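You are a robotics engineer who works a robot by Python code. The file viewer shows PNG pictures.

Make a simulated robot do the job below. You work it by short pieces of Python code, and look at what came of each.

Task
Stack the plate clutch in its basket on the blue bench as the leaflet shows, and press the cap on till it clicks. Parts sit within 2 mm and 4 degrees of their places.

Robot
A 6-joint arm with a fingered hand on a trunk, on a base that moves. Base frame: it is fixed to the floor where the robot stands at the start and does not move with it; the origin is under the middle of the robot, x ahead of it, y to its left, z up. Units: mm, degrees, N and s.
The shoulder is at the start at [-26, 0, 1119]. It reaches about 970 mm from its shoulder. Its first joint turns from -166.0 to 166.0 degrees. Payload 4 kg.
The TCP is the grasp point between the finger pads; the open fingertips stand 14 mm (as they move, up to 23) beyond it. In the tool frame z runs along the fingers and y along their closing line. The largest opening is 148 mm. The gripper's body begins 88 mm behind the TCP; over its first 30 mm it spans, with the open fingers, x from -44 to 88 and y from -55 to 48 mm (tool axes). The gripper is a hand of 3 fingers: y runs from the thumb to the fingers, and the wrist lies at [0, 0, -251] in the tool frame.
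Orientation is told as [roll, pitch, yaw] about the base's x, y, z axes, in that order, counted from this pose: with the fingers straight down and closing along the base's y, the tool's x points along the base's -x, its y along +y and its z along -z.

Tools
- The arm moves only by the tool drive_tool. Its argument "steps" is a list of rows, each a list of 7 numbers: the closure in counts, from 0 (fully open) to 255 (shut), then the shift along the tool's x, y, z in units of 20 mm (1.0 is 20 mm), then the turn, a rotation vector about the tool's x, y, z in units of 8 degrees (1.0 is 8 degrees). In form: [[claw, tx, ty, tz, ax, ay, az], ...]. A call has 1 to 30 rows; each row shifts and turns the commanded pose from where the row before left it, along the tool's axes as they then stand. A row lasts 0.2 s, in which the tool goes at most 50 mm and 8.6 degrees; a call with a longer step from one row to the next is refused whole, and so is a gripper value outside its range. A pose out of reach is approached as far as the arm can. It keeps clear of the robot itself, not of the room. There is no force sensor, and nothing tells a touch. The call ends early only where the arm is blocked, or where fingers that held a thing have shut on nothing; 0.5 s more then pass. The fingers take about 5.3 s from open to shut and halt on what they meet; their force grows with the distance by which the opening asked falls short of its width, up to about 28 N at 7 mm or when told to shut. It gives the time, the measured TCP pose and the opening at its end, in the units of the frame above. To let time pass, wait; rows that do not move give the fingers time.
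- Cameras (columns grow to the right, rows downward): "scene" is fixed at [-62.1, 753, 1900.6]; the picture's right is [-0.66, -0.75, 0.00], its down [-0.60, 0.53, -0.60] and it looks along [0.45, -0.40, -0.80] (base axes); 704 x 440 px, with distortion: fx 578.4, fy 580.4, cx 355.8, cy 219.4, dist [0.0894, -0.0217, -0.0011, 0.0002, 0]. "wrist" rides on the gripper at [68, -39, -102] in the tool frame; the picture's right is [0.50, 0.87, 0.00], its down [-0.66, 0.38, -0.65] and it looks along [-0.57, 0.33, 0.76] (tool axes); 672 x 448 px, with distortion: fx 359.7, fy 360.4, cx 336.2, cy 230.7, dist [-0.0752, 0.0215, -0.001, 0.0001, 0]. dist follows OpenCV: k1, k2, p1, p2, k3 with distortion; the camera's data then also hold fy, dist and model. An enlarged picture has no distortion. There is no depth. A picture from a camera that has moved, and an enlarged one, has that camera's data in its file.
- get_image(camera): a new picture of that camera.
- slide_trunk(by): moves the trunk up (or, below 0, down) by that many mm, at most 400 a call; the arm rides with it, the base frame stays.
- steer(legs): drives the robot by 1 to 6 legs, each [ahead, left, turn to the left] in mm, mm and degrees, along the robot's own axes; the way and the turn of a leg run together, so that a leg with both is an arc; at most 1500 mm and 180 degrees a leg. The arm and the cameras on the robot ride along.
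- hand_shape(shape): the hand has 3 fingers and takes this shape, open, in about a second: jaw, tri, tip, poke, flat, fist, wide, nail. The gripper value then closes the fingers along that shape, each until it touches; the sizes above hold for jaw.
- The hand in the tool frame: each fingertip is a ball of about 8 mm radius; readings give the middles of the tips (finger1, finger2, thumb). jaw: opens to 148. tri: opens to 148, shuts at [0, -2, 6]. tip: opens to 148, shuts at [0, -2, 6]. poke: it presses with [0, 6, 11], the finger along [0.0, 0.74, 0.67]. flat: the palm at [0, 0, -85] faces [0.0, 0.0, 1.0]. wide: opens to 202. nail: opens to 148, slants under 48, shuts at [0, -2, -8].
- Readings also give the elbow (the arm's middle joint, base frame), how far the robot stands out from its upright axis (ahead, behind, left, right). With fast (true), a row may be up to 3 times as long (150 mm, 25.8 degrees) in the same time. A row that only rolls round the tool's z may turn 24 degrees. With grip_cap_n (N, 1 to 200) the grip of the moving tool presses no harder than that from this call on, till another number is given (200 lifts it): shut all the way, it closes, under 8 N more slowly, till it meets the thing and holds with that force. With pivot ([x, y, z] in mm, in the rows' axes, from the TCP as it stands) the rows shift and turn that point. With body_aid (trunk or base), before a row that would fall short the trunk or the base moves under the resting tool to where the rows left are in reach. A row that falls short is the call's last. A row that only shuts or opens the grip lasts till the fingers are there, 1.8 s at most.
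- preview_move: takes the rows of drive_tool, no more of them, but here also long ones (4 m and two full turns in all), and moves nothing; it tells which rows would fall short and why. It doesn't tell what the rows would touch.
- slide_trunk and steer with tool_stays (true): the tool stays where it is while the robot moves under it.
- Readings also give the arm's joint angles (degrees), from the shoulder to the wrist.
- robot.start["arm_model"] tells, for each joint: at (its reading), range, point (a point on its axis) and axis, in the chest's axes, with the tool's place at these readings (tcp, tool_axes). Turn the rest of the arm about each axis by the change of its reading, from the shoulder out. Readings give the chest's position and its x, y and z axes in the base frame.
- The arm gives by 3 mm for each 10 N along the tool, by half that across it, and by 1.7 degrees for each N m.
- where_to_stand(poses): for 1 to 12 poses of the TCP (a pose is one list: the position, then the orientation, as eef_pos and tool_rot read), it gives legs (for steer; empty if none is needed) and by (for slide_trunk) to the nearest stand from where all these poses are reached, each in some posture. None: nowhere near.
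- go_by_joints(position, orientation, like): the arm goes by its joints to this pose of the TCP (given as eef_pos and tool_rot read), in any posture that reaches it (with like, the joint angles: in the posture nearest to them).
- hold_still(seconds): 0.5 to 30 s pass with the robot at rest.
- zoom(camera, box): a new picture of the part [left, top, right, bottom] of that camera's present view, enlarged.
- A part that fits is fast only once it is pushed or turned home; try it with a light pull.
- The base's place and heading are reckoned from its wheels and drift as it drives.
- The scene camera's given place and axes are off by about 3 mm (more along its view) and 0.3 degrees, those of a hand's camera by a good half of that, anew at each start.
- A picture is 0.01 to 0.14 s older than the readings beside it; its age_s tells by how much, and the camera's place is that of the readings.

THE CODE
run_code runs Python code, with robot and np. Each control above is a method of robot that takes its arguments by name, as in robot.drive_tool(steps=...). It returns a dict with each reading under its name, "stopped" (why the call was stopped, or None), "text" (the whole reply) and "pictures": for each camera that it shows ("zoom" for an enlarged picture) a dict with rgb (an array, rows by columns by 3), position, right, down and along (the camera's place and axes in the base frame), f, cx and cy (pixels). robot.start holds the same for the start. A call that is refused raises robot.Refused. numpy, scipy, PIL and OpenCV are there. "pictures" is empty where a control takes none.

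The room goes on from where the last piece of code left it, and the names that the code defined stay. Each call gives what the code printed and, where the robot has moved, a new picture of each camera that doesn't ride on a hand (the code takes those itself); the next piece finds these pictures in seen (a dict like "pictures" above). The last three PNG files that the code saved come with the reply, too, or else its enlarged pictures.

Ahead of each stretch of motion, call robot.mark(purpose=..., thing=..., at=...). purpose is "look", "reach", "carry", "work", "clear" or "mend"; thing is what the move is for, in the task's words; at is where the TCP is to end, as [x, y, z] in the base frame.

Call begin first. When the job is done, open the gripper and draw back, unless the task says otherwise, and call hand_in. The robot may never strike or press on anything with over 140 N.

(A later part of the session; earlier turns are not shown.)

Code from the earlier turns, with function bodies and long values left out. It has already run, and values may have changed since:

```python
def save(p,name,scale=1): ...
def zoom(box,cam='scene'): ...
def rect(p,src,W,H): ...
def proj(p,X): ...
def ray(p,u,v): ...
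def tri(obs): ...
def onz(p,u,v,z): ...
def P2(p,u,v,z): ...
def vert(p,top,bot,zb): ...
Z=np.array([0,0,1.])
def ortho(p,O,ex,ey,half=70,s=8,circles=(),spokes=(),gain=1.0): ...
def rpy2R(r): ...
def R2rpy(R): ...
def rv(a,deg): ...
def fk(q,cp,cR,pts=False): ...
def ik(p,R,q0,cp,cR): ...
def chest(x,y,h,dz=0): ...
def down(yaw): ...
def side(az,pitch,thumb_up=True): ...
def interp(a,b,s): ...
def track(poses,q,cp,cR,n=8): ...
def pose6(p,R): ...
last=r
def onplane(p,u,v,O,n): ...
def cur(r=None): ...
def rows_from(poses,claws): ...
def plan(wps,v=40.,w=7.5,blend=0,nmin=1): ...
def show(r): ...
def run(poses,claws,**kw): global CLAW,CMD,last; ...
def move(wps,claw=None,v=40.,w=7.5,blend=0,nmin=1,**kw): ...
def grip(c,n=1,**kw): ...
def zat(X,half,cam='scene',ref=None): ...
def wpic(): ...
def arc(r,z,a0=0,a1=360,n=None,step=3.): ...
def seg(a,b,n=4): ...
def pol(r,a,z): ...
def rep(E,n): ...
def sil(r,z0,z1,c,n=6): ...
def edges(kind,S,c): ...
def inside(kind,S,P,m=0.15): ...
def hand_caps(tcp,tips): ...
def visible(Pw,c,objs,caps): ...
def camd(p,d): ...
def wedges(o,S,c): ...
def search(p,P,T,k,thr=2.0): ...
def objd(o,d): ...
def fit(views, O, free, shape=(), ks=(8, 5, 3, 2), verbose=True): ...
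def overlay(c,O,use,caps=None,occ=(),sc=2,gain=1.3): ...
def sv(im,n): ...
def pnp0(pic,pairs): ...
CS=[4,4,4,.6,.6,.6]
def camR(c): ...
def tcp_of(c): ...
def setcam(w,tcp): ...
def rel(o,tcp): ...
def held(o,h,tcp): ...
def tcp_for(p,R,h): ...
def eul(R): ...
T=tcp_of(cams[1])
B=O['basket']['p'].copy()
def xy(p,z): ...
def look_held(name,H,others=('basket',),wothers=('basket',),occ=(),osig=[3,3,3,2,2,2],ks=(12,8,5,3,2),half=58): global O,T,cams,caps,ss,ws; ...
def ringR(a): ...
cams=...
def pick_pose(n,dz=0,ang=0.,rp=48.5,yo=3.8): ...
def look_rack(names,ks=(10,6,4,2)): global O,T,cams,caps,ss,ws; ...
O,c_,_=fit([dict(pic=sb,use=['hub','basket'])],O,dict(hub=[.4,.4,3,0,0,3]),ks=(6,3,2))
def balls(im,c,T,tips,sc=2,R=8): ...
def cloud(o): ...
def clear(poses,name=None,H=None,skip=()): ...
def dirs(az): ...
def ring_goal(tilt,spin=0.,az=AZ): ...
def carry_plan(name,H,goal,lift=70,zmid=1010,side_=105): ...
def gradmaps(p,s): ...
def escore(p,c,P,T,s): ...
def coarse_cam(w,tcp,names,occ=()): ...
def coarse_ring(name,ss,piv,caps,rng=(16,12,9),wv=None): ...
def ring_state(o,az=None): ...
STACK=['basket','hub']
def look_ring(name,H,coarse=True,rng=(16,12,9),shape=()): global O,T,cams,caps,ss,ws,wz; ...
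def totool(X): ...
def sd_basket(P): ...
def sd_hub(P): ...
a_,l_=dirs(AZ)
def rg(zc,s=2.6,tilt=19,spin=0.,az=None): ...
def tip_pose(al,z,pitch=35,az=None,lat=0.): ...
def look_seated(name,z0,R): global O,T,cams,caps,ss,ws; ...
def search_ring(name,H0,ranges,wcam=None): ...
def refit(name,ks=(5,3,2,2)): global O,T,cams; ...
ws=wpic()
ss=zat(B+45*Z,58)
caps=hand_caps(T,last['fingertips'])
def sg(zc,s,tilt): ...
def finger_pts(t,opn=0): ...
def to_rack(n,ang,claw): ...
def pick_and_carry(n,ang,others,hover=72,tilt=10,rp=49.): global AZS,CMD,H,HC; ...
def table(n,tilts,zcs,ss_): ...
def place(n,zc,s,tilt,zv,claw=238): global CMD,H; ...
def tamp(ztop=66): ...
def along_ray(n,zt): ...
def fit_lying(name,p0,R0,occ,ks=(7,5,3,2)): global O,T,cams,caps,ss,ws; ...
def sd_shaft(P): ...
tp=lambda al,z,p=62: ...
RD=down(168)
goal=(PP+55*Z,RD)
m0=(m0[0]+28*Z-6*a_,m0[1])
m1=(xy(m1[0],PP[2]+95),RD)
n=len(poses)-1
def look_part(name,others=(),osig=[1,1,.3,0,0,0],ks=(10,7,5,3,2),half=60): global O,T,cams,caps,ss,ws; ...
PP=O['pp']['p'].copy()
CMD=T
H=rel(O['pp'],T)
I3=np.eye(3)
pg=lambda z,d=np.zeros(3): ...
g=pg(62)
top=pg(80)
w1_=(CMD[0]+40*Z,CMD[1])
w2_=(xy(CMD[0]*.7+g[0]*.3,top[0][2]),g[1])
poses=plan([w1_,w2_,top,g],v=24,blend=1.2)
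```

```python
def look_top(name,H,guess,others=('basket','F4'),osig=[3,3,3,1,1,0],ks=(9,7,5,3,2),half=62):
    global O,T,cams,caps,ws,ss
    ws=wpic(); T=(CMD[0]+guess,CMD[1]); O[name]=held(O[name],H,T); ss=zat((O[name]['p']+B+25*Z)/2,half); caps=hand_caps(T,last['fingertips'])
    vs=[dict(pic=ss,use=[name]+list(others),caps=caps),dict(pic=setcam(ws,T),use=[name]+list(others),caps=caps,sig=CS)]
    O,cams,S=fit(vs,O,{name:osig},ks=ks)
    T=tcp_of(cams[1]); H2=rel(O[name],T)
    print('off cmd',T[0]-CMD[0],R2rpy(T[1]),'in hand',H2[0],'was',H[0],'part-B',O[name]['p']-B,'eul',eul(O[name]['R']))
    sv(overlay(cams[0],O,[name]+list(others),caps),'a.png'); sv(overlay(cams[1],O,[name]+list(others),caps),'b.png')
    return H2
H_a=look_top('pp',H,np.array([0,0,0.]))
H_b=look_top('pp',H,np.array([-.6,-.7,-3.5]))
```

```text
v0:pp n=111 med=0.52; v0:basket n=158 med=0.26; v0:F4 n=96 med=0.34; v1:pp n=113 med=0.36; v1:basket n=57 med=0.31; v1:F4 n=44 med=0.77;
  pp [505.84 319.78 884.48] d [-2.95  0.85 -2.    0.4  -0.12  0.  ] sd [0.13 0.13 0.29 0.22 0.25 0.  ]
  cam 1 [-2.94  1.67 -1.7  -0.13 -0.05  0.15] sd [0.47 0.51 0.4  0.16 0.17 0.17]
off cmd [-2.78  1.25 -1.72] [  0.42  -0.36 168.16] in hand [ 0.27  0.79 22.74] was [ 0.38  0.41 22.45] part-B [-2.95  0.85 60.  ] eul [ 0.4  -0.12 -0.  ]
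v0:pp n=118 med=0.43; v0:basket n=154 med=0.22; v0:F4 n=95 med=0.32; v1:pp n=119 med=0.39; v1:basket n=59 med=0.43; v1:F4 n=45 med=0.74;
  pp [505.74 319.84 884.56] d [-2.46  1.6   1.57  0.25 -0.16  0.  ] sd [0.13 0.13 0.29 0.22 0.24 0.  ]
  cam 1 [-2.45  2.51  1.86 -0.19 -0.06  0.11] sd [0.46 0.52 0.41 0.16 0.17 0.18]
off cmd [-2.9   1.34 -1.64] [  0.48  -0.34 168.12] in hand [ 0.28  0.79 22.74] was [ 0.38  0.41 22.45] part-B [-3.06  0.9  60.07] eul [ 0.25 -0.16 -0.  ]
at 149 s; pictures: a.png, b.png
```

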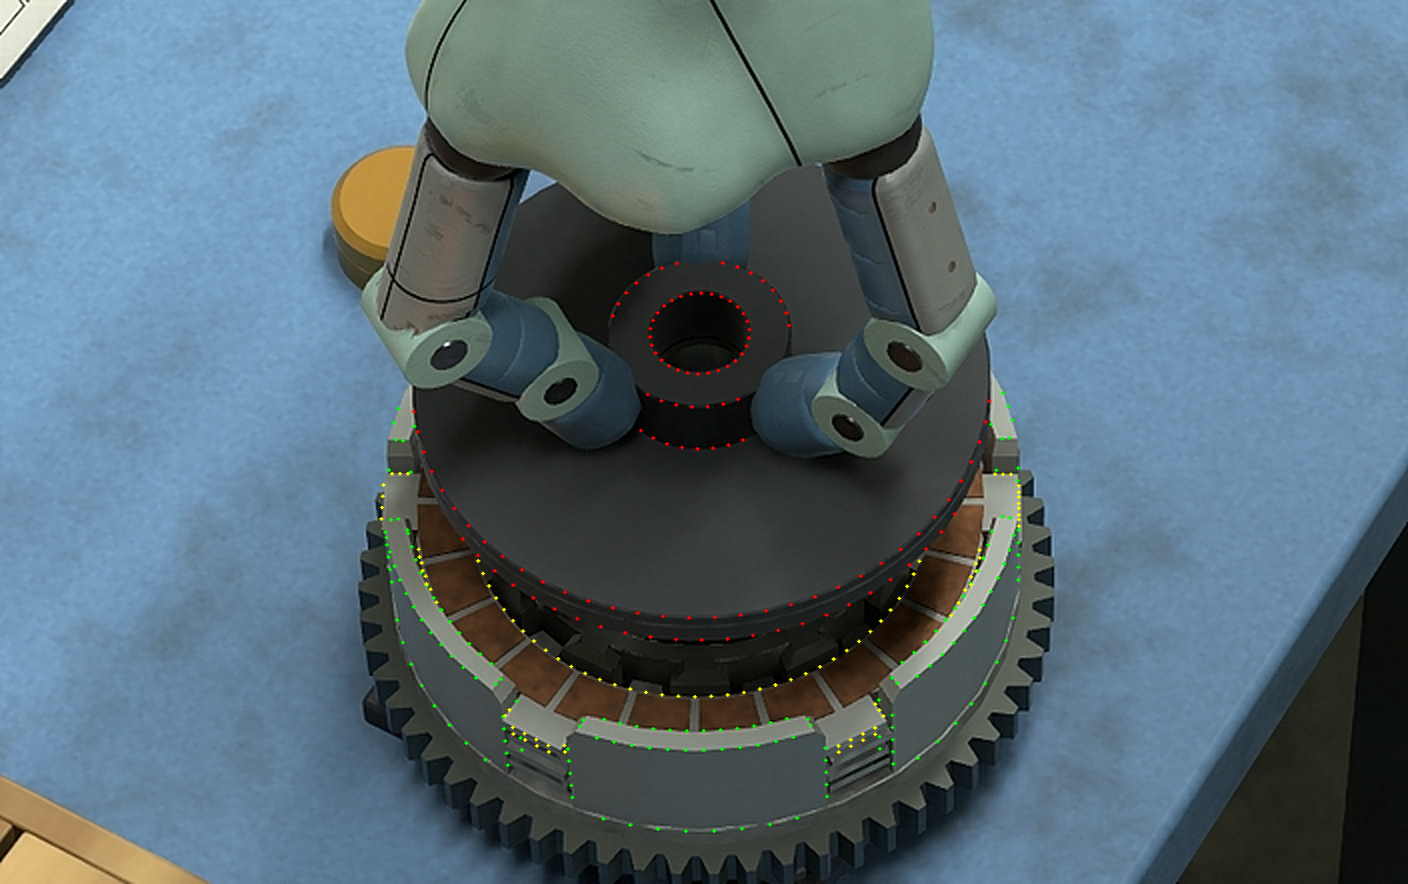

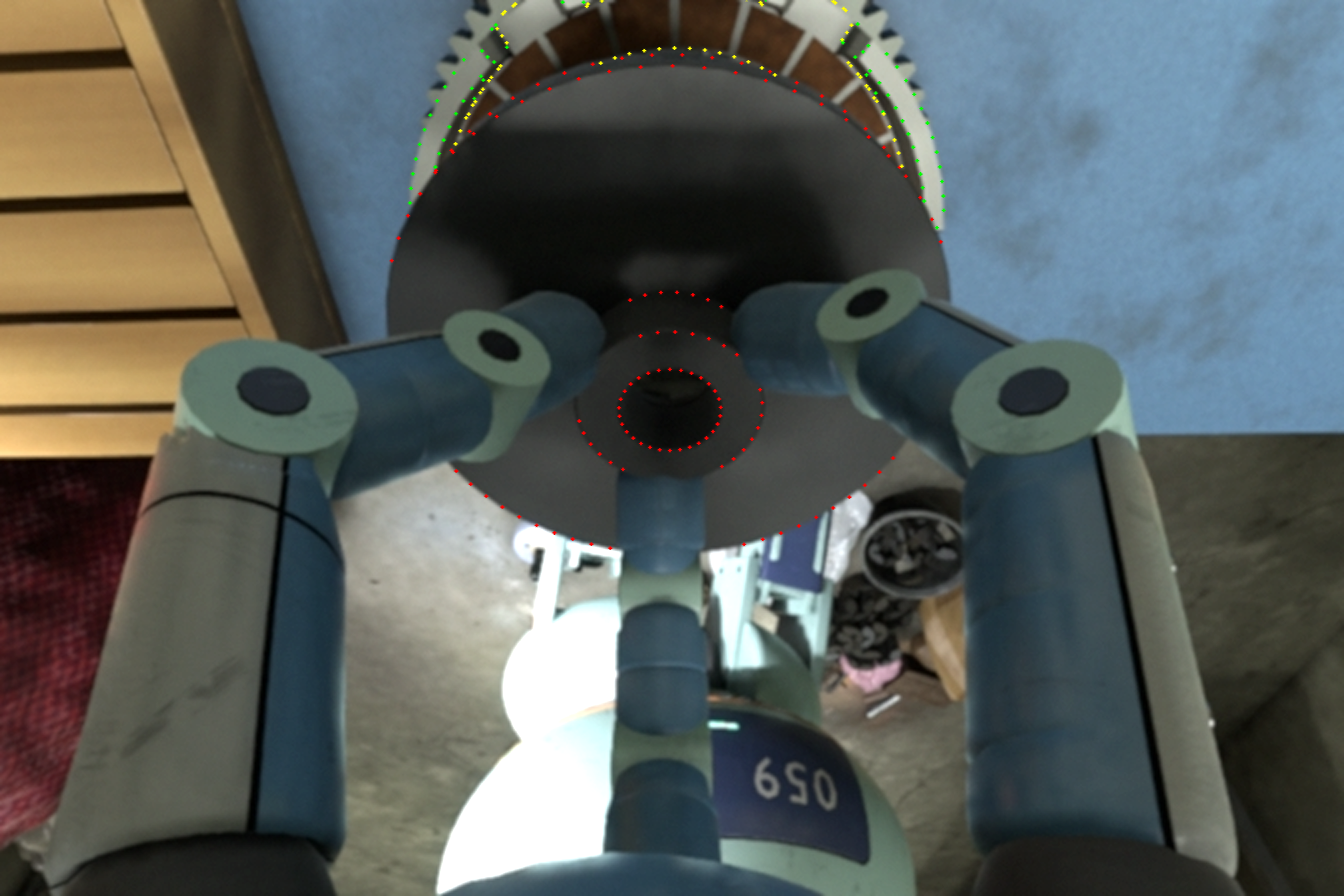

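```python
H=H_b; CMD=T
d0=np.array([.2,0,0])
move([pg(53,d0)],v=6,nmin=2)
H=look_top('pp',H,np.zeros(3))
```

```text
t 149.4 pos [508.  320.9 904.5] rot [0.6, -0.4, 168.4] err [-1.11  0.88  4.28] [ 0.14 -0.07  0.28] open 29.8 tips [[20.7, 11.3, 5.1], [-19.6, 10.2, 5.2], [0.0, -20.7, 4.2]] q [-22.1, 22.4, 0.0, 117.6, -5.8, 33.4, 128.6] stopped None
v0:pp n=112 med=0.47; v0:basket n=156 med=0.26; v0:F4 n=98 med=0.35; v1:pp n=120 med=0.51; v1:basket n=77 med=0.32; v1:F4 n=65 med=0.99;
  pp [510.18 318.66 878.52] d [ 1.19 -0.27  1.03  0.01 -0.04  0.  ] sd [0.11 0.12 0.22 0.23 0.25 0.  ]
  cam 1 [ 1.14 -0.23  0.97 -0.03 -0.    0.02] sd [0.44 0.5  0.35 0.17 0.17 0.14]
off cmd [ 1.15 -0.31  0.98] [  0.78  -0.44 168.14] in hand [ 0.31  0.74 22.69] was [ 0.28  0.79 22.74] part-B [ 1.39 -0.27 54.03] eul [ 0.01 -0.04 -0.  ]
at 149 s; pictures: scene, a.png, b.png
```

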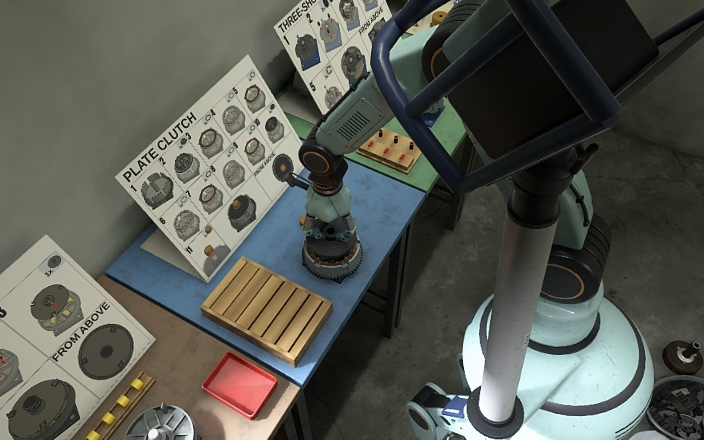

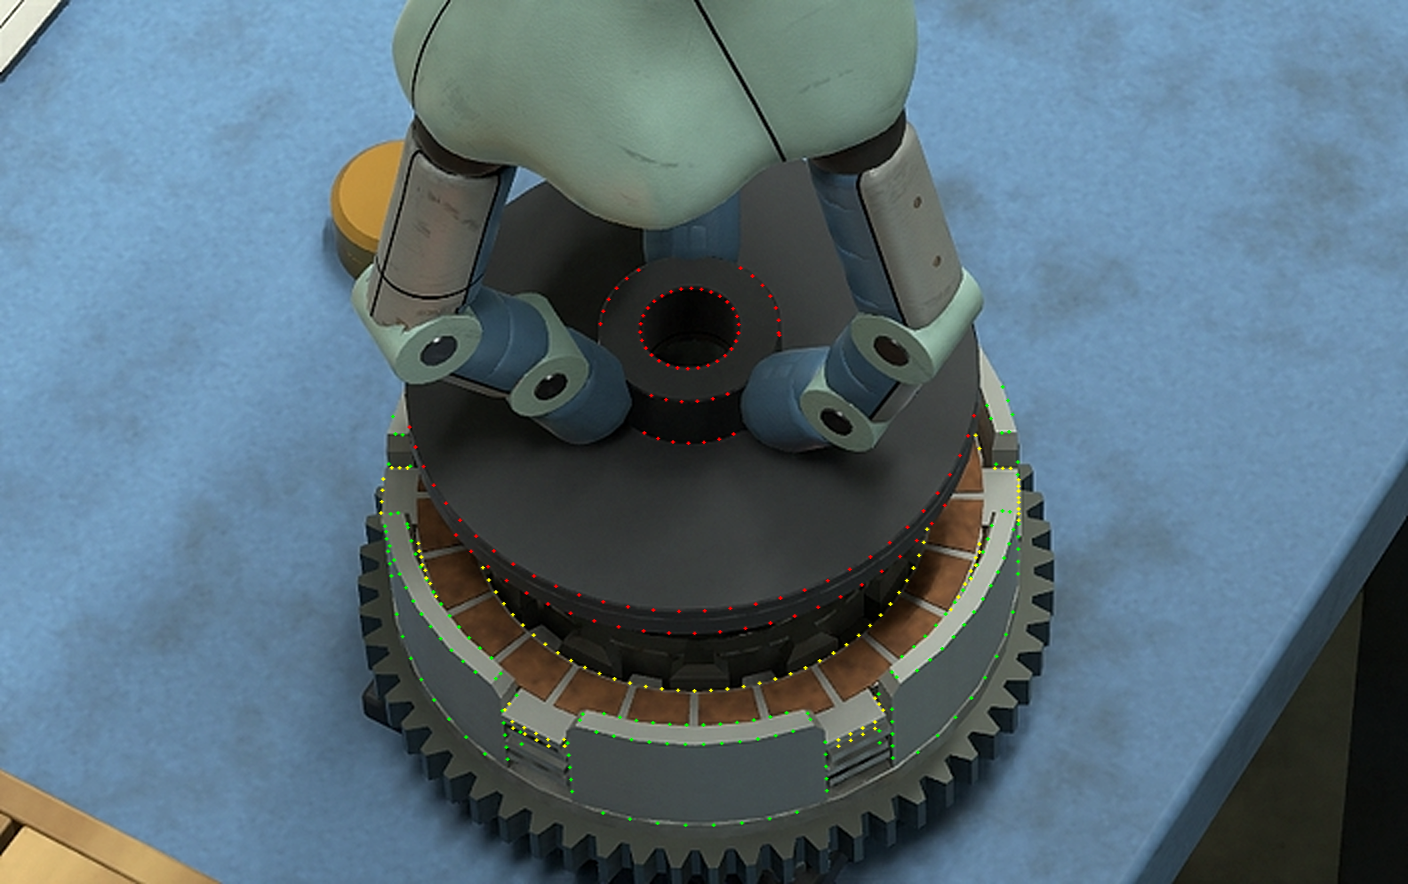

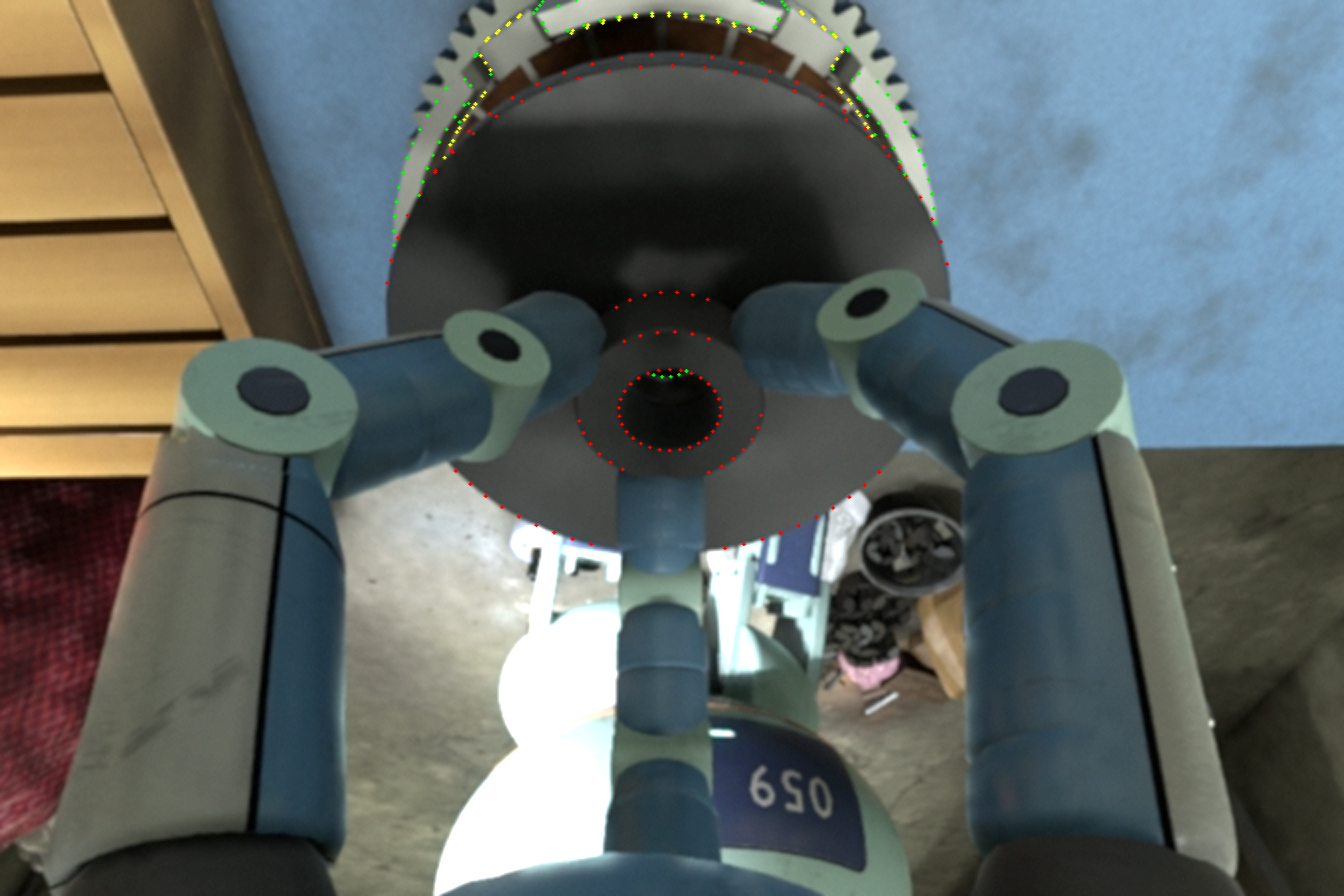

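```python
CMD=T
d0=np.array([.6,-.1,0])
move([pg(49,d0),pg(21.0,d0)],v=6)
H=look_top('pp',H,np.zeros(3),others=('basket',))
```

```text
t 151.2 pos [506.5 319.5 873.6] rot [0.5, -0.2, 168.3] err [-2.99 -0.39  5.44] [ 0.24 -0.33  0.16] open 29.8 tips [[18.7, 12.1, 5.2], [-19.6, 10.2, 5.2], [-0.2, -19.8, 5.1]] q [-21.9, 26.3, 0.0, 118.0, -6.7, 29.0, 129.4] stopped None
v0:pp n=94 med=0.30; v0:basket n=189 med=0.24; v1:pp n=103 med=0.42; v1:basket n=166 med=0.33;
  pp [509.28 318.38 846.53] d [-0.12 -0.45  1.05  0.34 -0.24  0.  ] sd [0.1  0.11 0.19 0.23 0.28 0.  ]
  cam 1 [-0.32 -0.51  0.78  0.03 -0.03 -0.05] sd [0.31 0.38 0.29 0.15 0.15 0.13]
off cmd [-0.29 -0.38  0.73] [  0.76  -0.44 168.08] in hand [ 0.48  0.79 22.37] was [ 0.31  0.74 22.69] part-B [ 0.48 -0.55 22.05] eul [ 0.34 -0.24 -0.  ]
at 151 s; pictures: scene, a.png, b.png
```

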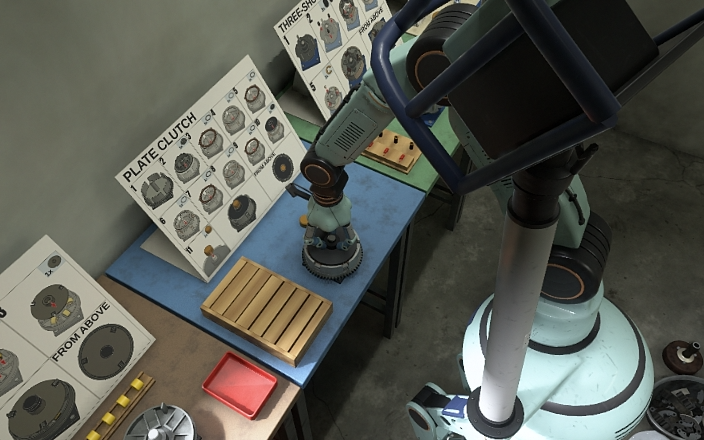

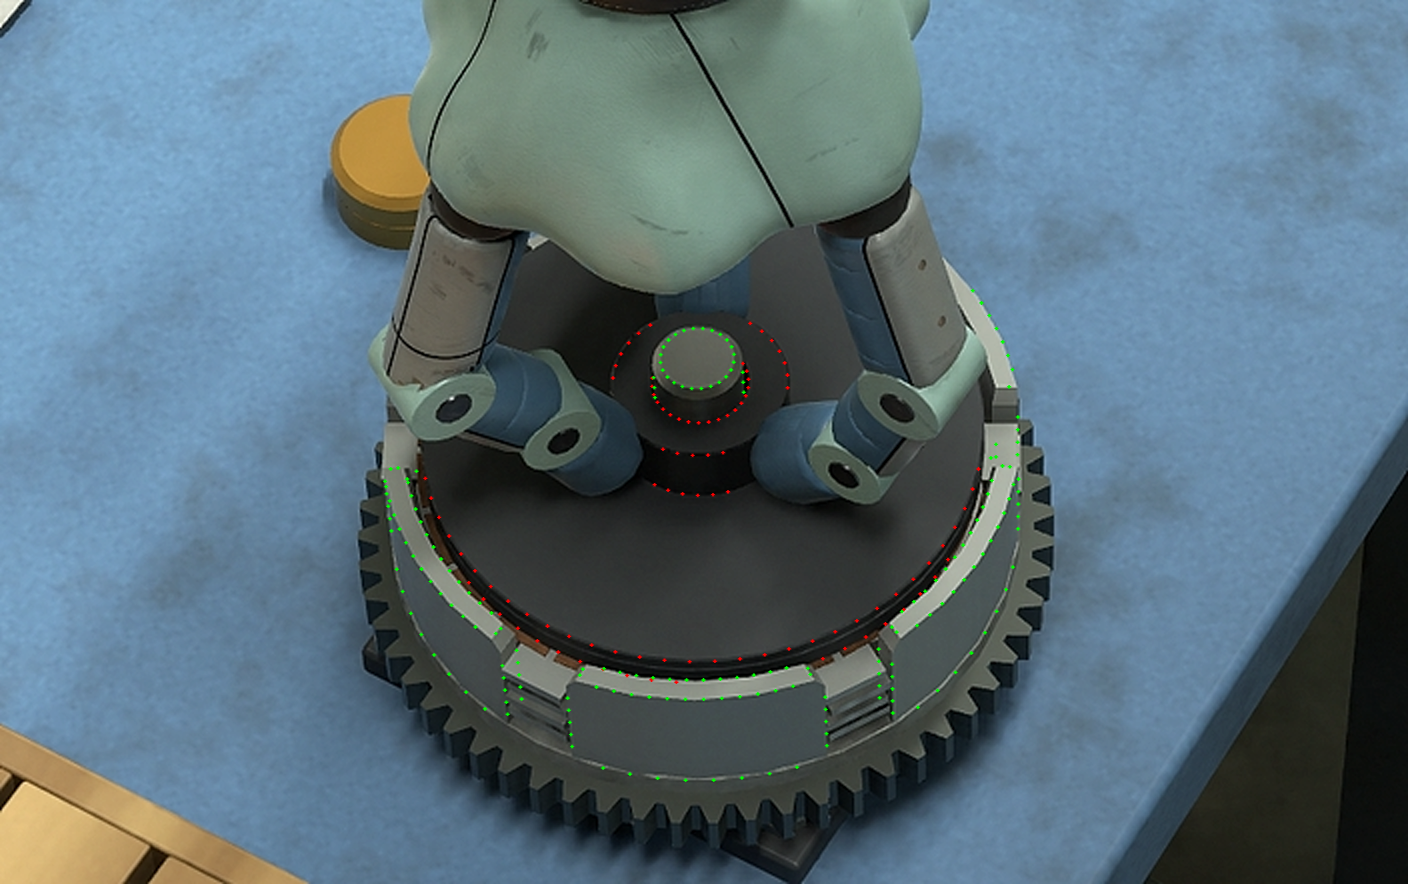

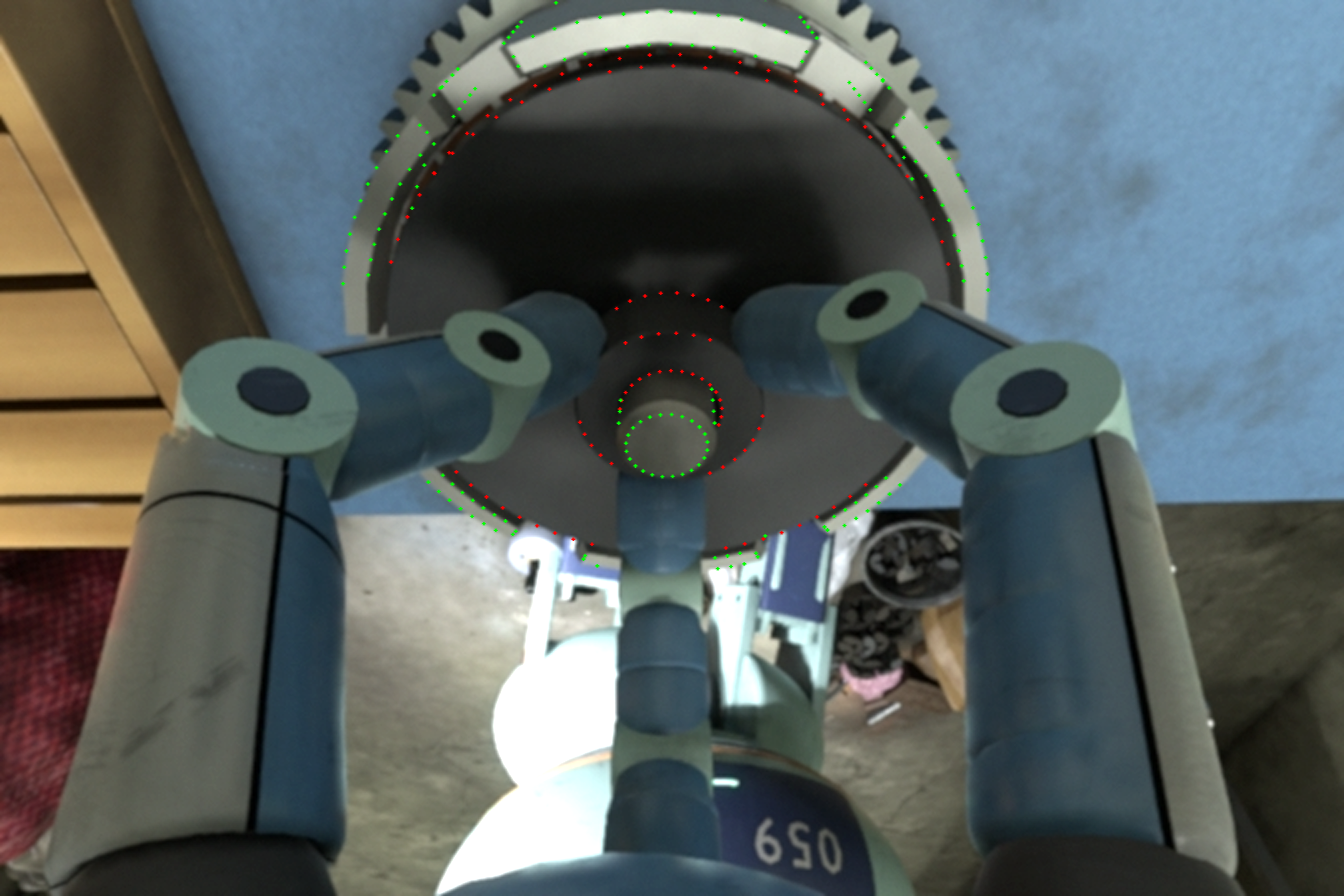

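```python
CMD=T; CP=O['cap']['p'].copy(); RD=down(200)
robot.mark(purpose='clear',thing='pressure plate',at=[float(x) for x in (CMD[0]+42*Z).round()])
grip(172)
clear([(CP+60*Z,RD),(CP+45*Z,RD),(CP+30*Z,RD),(CP+16*Z,RD)],skip=('cap',))
zt=CMD[0][2]+46
poses=plan([(xy(CMD[0],zt),CMD[1]),(xy(CP,zt),RD),(CP+45*Z,RD)],v=22,blend=.9)
clear(poses)
robot.mark(purpose='reach',thing='cap',at=[float(x) for x in (CP+16*Z).round()])
run(poses,[172]*(len(poses)-1))
ws=wpic(); ss=zat((B+25*Z+CP)/2,70); save(ss,'a.png',2); save(ws,'b.png',2)
```

```text
t 152.5 pos [506.3 319.4 873.1] rot [0.5, -0.2, 168.3] err [-2.9  -0.11  4.21] [ 0.21 -0.29  0.21] open 50.3 tips [[24.9, 13.4, 4.0], [-24.5, 15.2, 3.8], [0.3, -30.6, 4.9]] q [-21.9, 26.4, 0.0, 118.1, -6.6, 28.9, 129.3] stopped None
3 999/29basket 999/28basket 999/27basket
13 999/-1pp 999/4pp 999/16basket 999/22basket 999/25basket 999/33basket 999/46basket 999/48basket 999/52basket 999/41basket 999/34basket 999/24cap 999/17cap
t 155.5 pos [625.6 303.1 845.1] rot [-0.2, 0.1, -160.0] err [-0.96  0.64  4.92] [ 0.22 -0.03  0.  ] open 48.5 tips [[27.3, 15.5, 5.7], [-27.7, 15.3, 6.2], [0.2, -31.9, 6.4]] q [-15.2, 39.5, 0.0, 95.4, -3.0, 37.5, 87.5] stopped None
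at 156 s; pictures: scene, a.png, b.png
```

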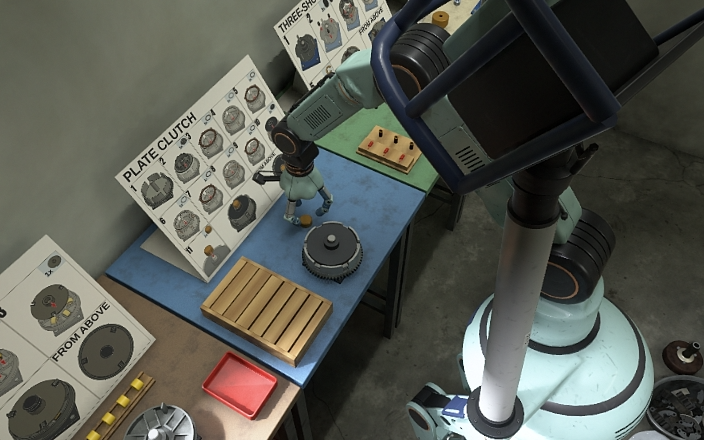

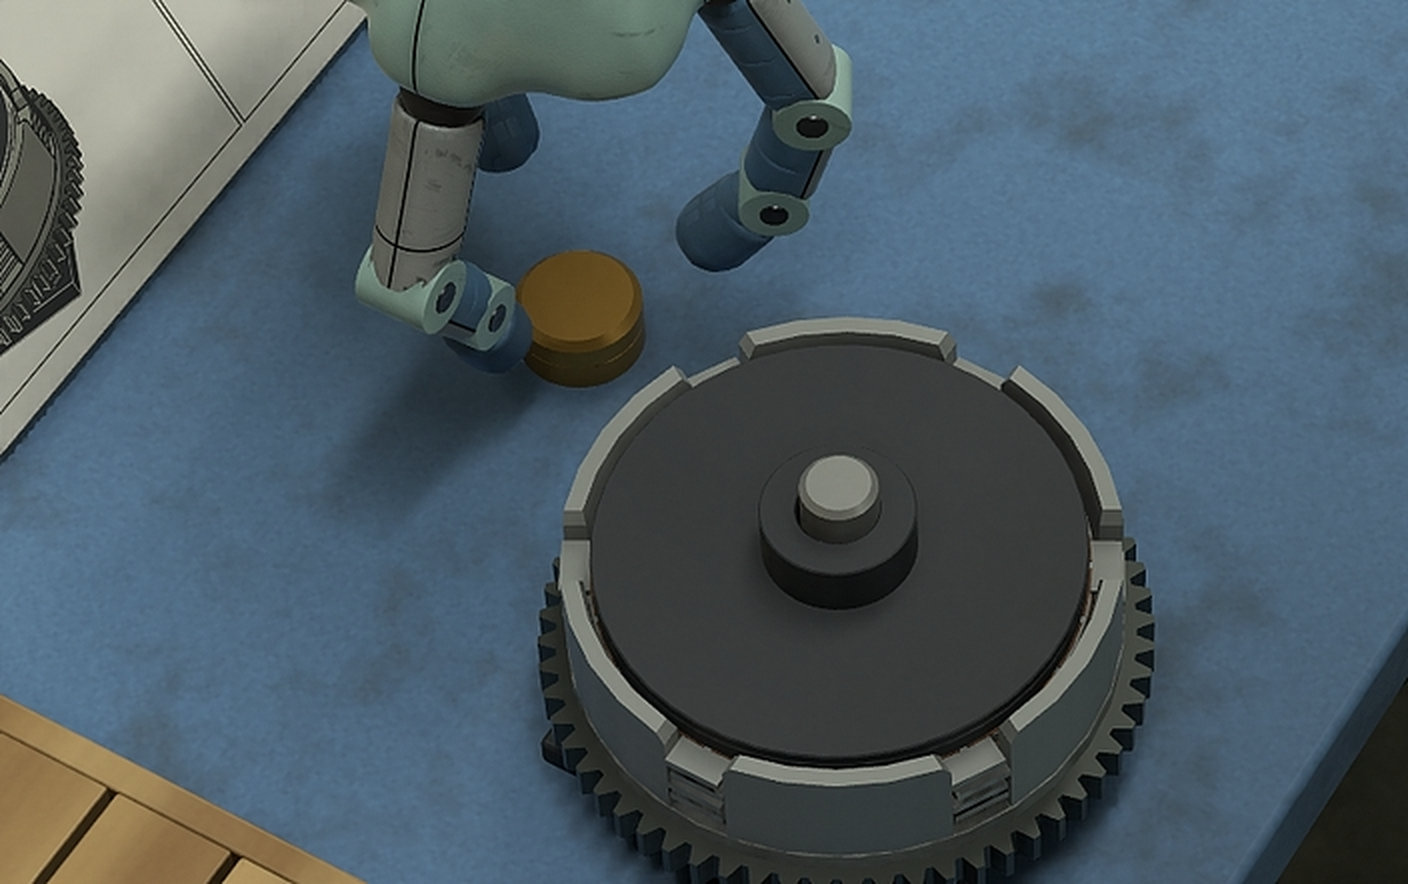

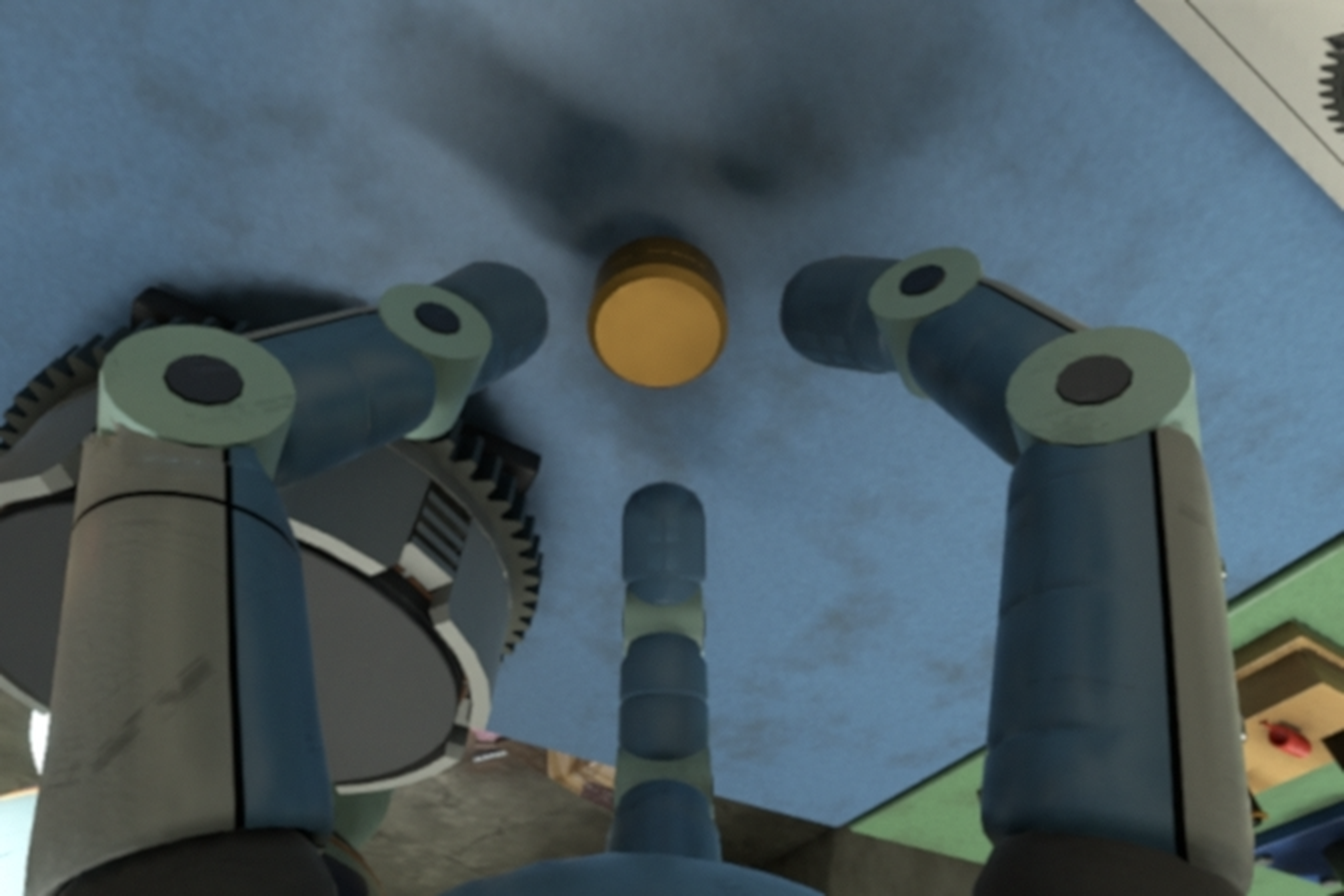

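```python
O['pp']=dict(O['pp'],p=O['pp']['p']-.6*Z,R=I3)
T=coarse_cam(ws,CMD,['cap','basket','pp']); caps=hand_caps(T,last['fingertips'])
vs=[dict(pic=ss,use=['cap','basket','pp'],caps=caps),dict(pic=setcam(ws,T),use=['cap','basket','pp'],caps=caps,sig=CS)]
O,cams,S=fit(vs,O,{'cap':[1,1,.3,0,0,0],'pp':[.5,.5,1.5,1,1,0]},ks=(7,5,3,2))
T=tcp_of(cams[1]); print('off cmd',T[0]-CMD[0],'tcp-cap',T[0]-O['cap']['p'],R2rpy(T[1]),'pp-B',O['pp']['p']-B,eul(O['pp']['R']))
sv(overlay(cams[0],O,['cap','basket','pp'],caps),'a.png'); sv(overlay(cams[1],O,['cap','basket','pp'],caps),'b.png')
save(zoom([190,218,236,262],'scene'),'c.png',2)
```

```text
coarse cam [ 1.25 -0.06 -0.65] 0.44
v0:cap n=47 med=0.13; v0:basket n=275 med=0.22; v0:pp n=152 med=0.23; v1:cap n=62 med=0.15; v1:basket n=85 med=0.27; v1:pp n=25 med=0.20;
  cap [626.59 302.48 795.14] d [ 0.04  0.03 -0.04  0.    0.    0.  ] sd [0.14 0.14 0.2  0.   0.   0.  ]
  pp [508.87 319.41 845.98] d [-0.41  1.03  0.05  0.08  0.04  0.  ] sd [0.13 0.1  0.16 0.18 0.2  0.  ]
  cam 1 [ 0.45 -1.    1.41  0.23 -0.18 -0.23] sd [0.64 0.73 0.49 0.24 0.19 0.18]
off cmd [ 1.8  -0.44  0.36] tcp-cap [ 1.76 -0.47 45.4 ] [  -0.16    0.25 -160.23] pp-B [ 0.08  0.48 21.49] [0.08 0.04 0.  ]
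at 156 s; pictures: a.png, b.png, c.png
```

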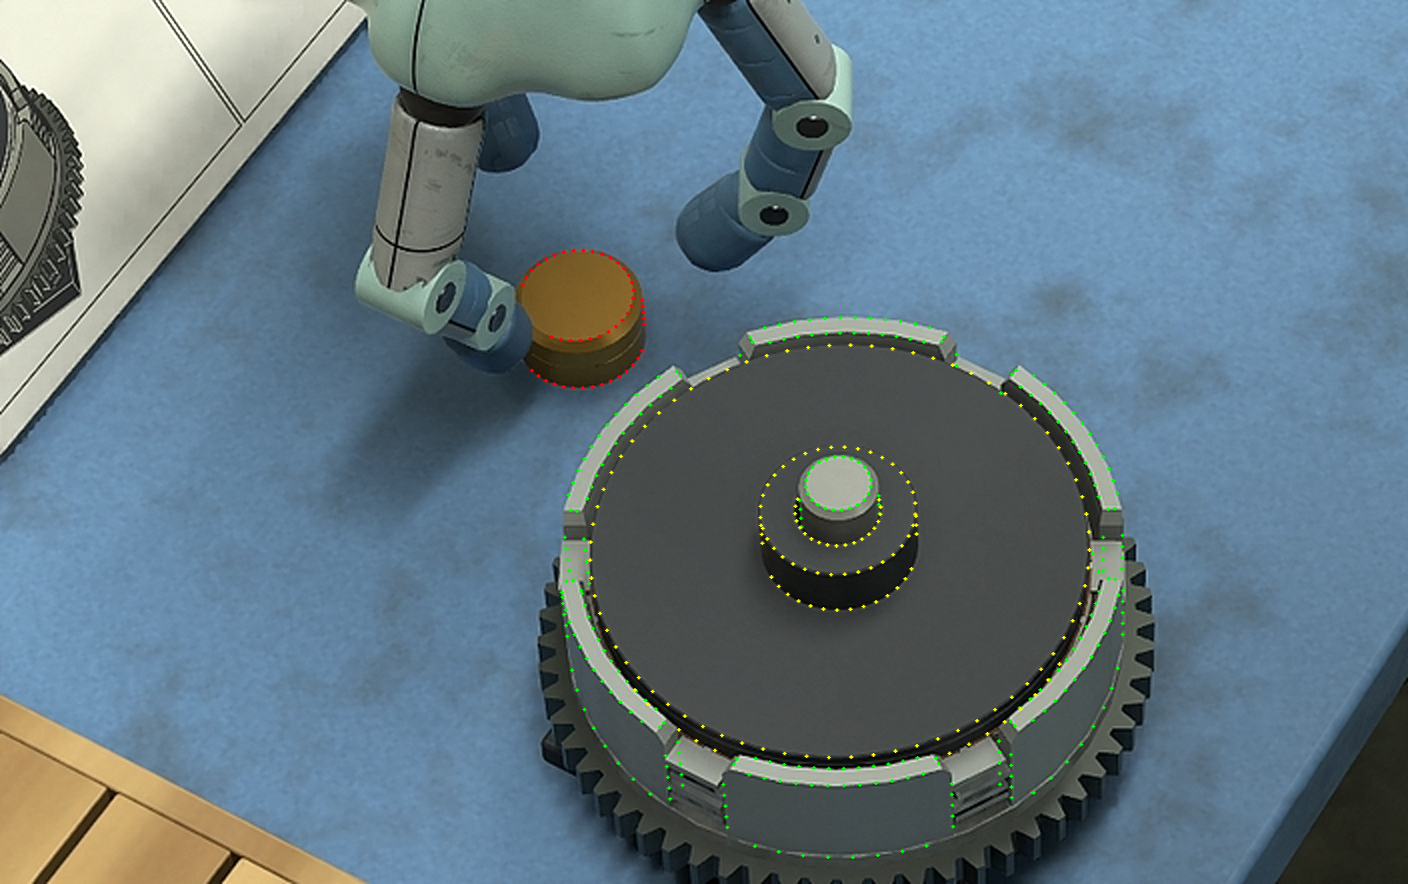

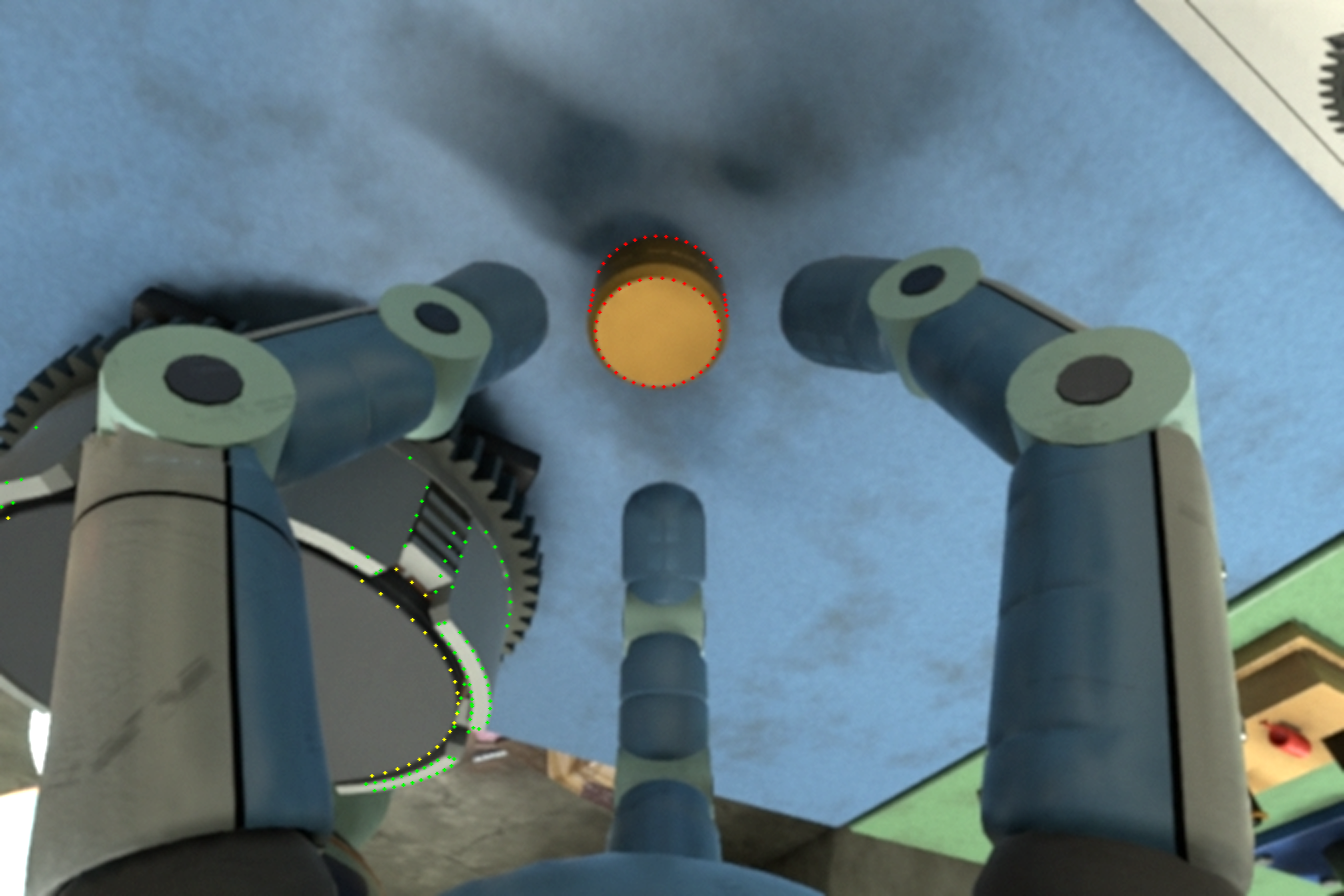

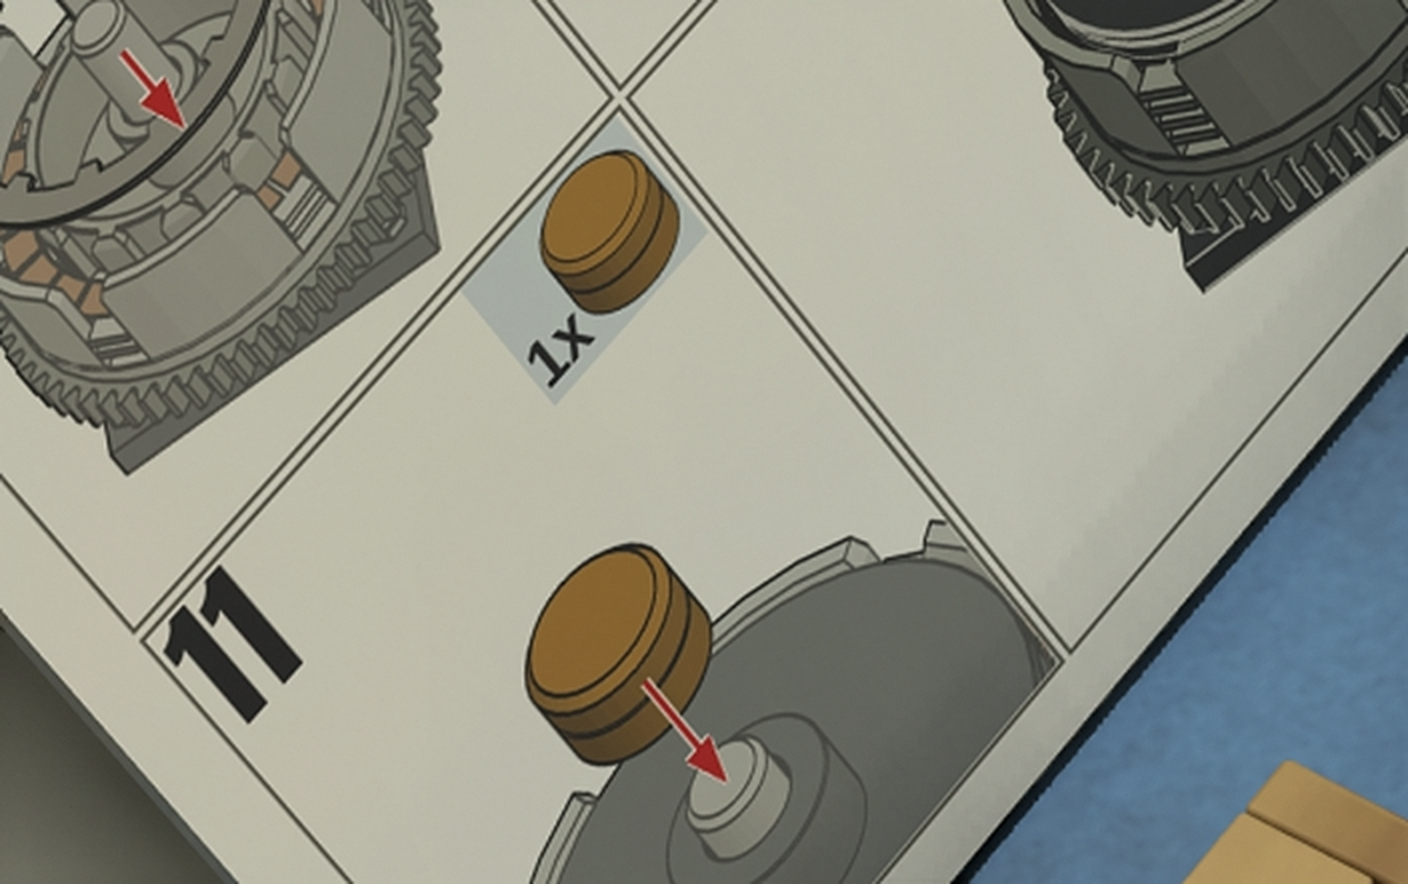

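```python
STACK.append('pp'); CMD=T; CP=O['cap']['p'].copy()
move([(CP+15.3*Z+np.array([.3,0,0]),down(200))],v=12)
grip(255,grip_cap_n=20)
def look_cap(guess=None,ks=(9,7,5,3,2),osig=[3,3,3,3,3,0],others=('basket','pp'),half=48):
    global O,T,cams,caps,ws,ss
    ws=wpic(); T=coarse_cam(ws,CMD,list(others))
    if guess is not None: O['cap']=held(O['cap'],guess,T)
    ss=zat(O['cap']['p'],half); caps=hand_caps(T,last['fingertips'])
    caps=[(a,b,r if r!=11.5 else 9.) for a,b,r in caps]
    vs=[dict(pic=ss,use=['cap']+list(others),caps=caps),dict(pic=setcam(ws,T),use=['cap']+list(others),caps=caps,sig=CS)]
    O,cams,S=fit(vs,O,{'cap':osig},ks=ks)
    T=tcp_of(cams[1]); H2=rel(O['cap'],T)
    print('off cmd',T[0]-CMD[0],R2rpy(T[1]),'in hand',H2[0],'cap-B',O['cap']['p']-B,'eul',eul(O['cap']['R']))
    sv(overlay(cams[0],O,['cap']+list(others),caps),'a.png'); sv(overlay(cams[1],O,['cap']+list(others),caps),'b.png')
    return H2
H=look_cap()
```

```text
t 156.9 pos [622.1 304.8 814.8] rot [-0.2, 0.1, -159.6] err [-4.79  2.32  4.36] [ 0.22 -0.02  0.4 ] open 48.8 tips [[27.3, 15.5, 5.7], [-27.7, 15.3, 6.2], [0.2, -31.9, 6.4]] q [-15.3, 42.6, 0.0, 95.5, -3.6, 34.1, 87.9] stopped None
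t 158.8 pos [621.9 305.7 814.3] rot [-0.2, 0.2, -159.5] err [-4.99  3.22  3.86] [ 0.26 -0.12  0.5 ] open 25.2 tips [[18.8, 9.7, 5.9], [-17.9, 11.1, 4.8], [-0.3, -15.7, 5.2]] q [-15.3, 42.6, 0.0, 95.5, -3.5, 33.9, 87.7] stopped None
coarse cam [-2.37  0.28 -1.51] 0.15
v0:cap n=29 med=0.81; v0:basket n=117 med=0.24; v0:pp n=104 med=0.45; v1:cap n=35 med=0.81; v1:basket n=35 med=0.23; v1:pp n=6 med=0.35;
  cap [626.51 299.65 795.79] d [-0.08 -2.83  0.66 -7.35  6.1   0.  ] sd [0.3  0.37 0.3  0.95 1.14 0.  ]
  cam 1 [ 0.33 -0.1   0.76  0.21 -0.16  0.12] sd [0.79 0.78 0.83 0.28 0.41 0.24]
off cmd [-1.63  0.45 -1.11] [  -0.14    0.22 -159.88] in hand [-0.01  3.55 13.52] cap-B [117.72 -19.28 -28.69] eul [-7.38  6.09 -0.39]
at 159 s; pictures: scene, a.png, b.png
```

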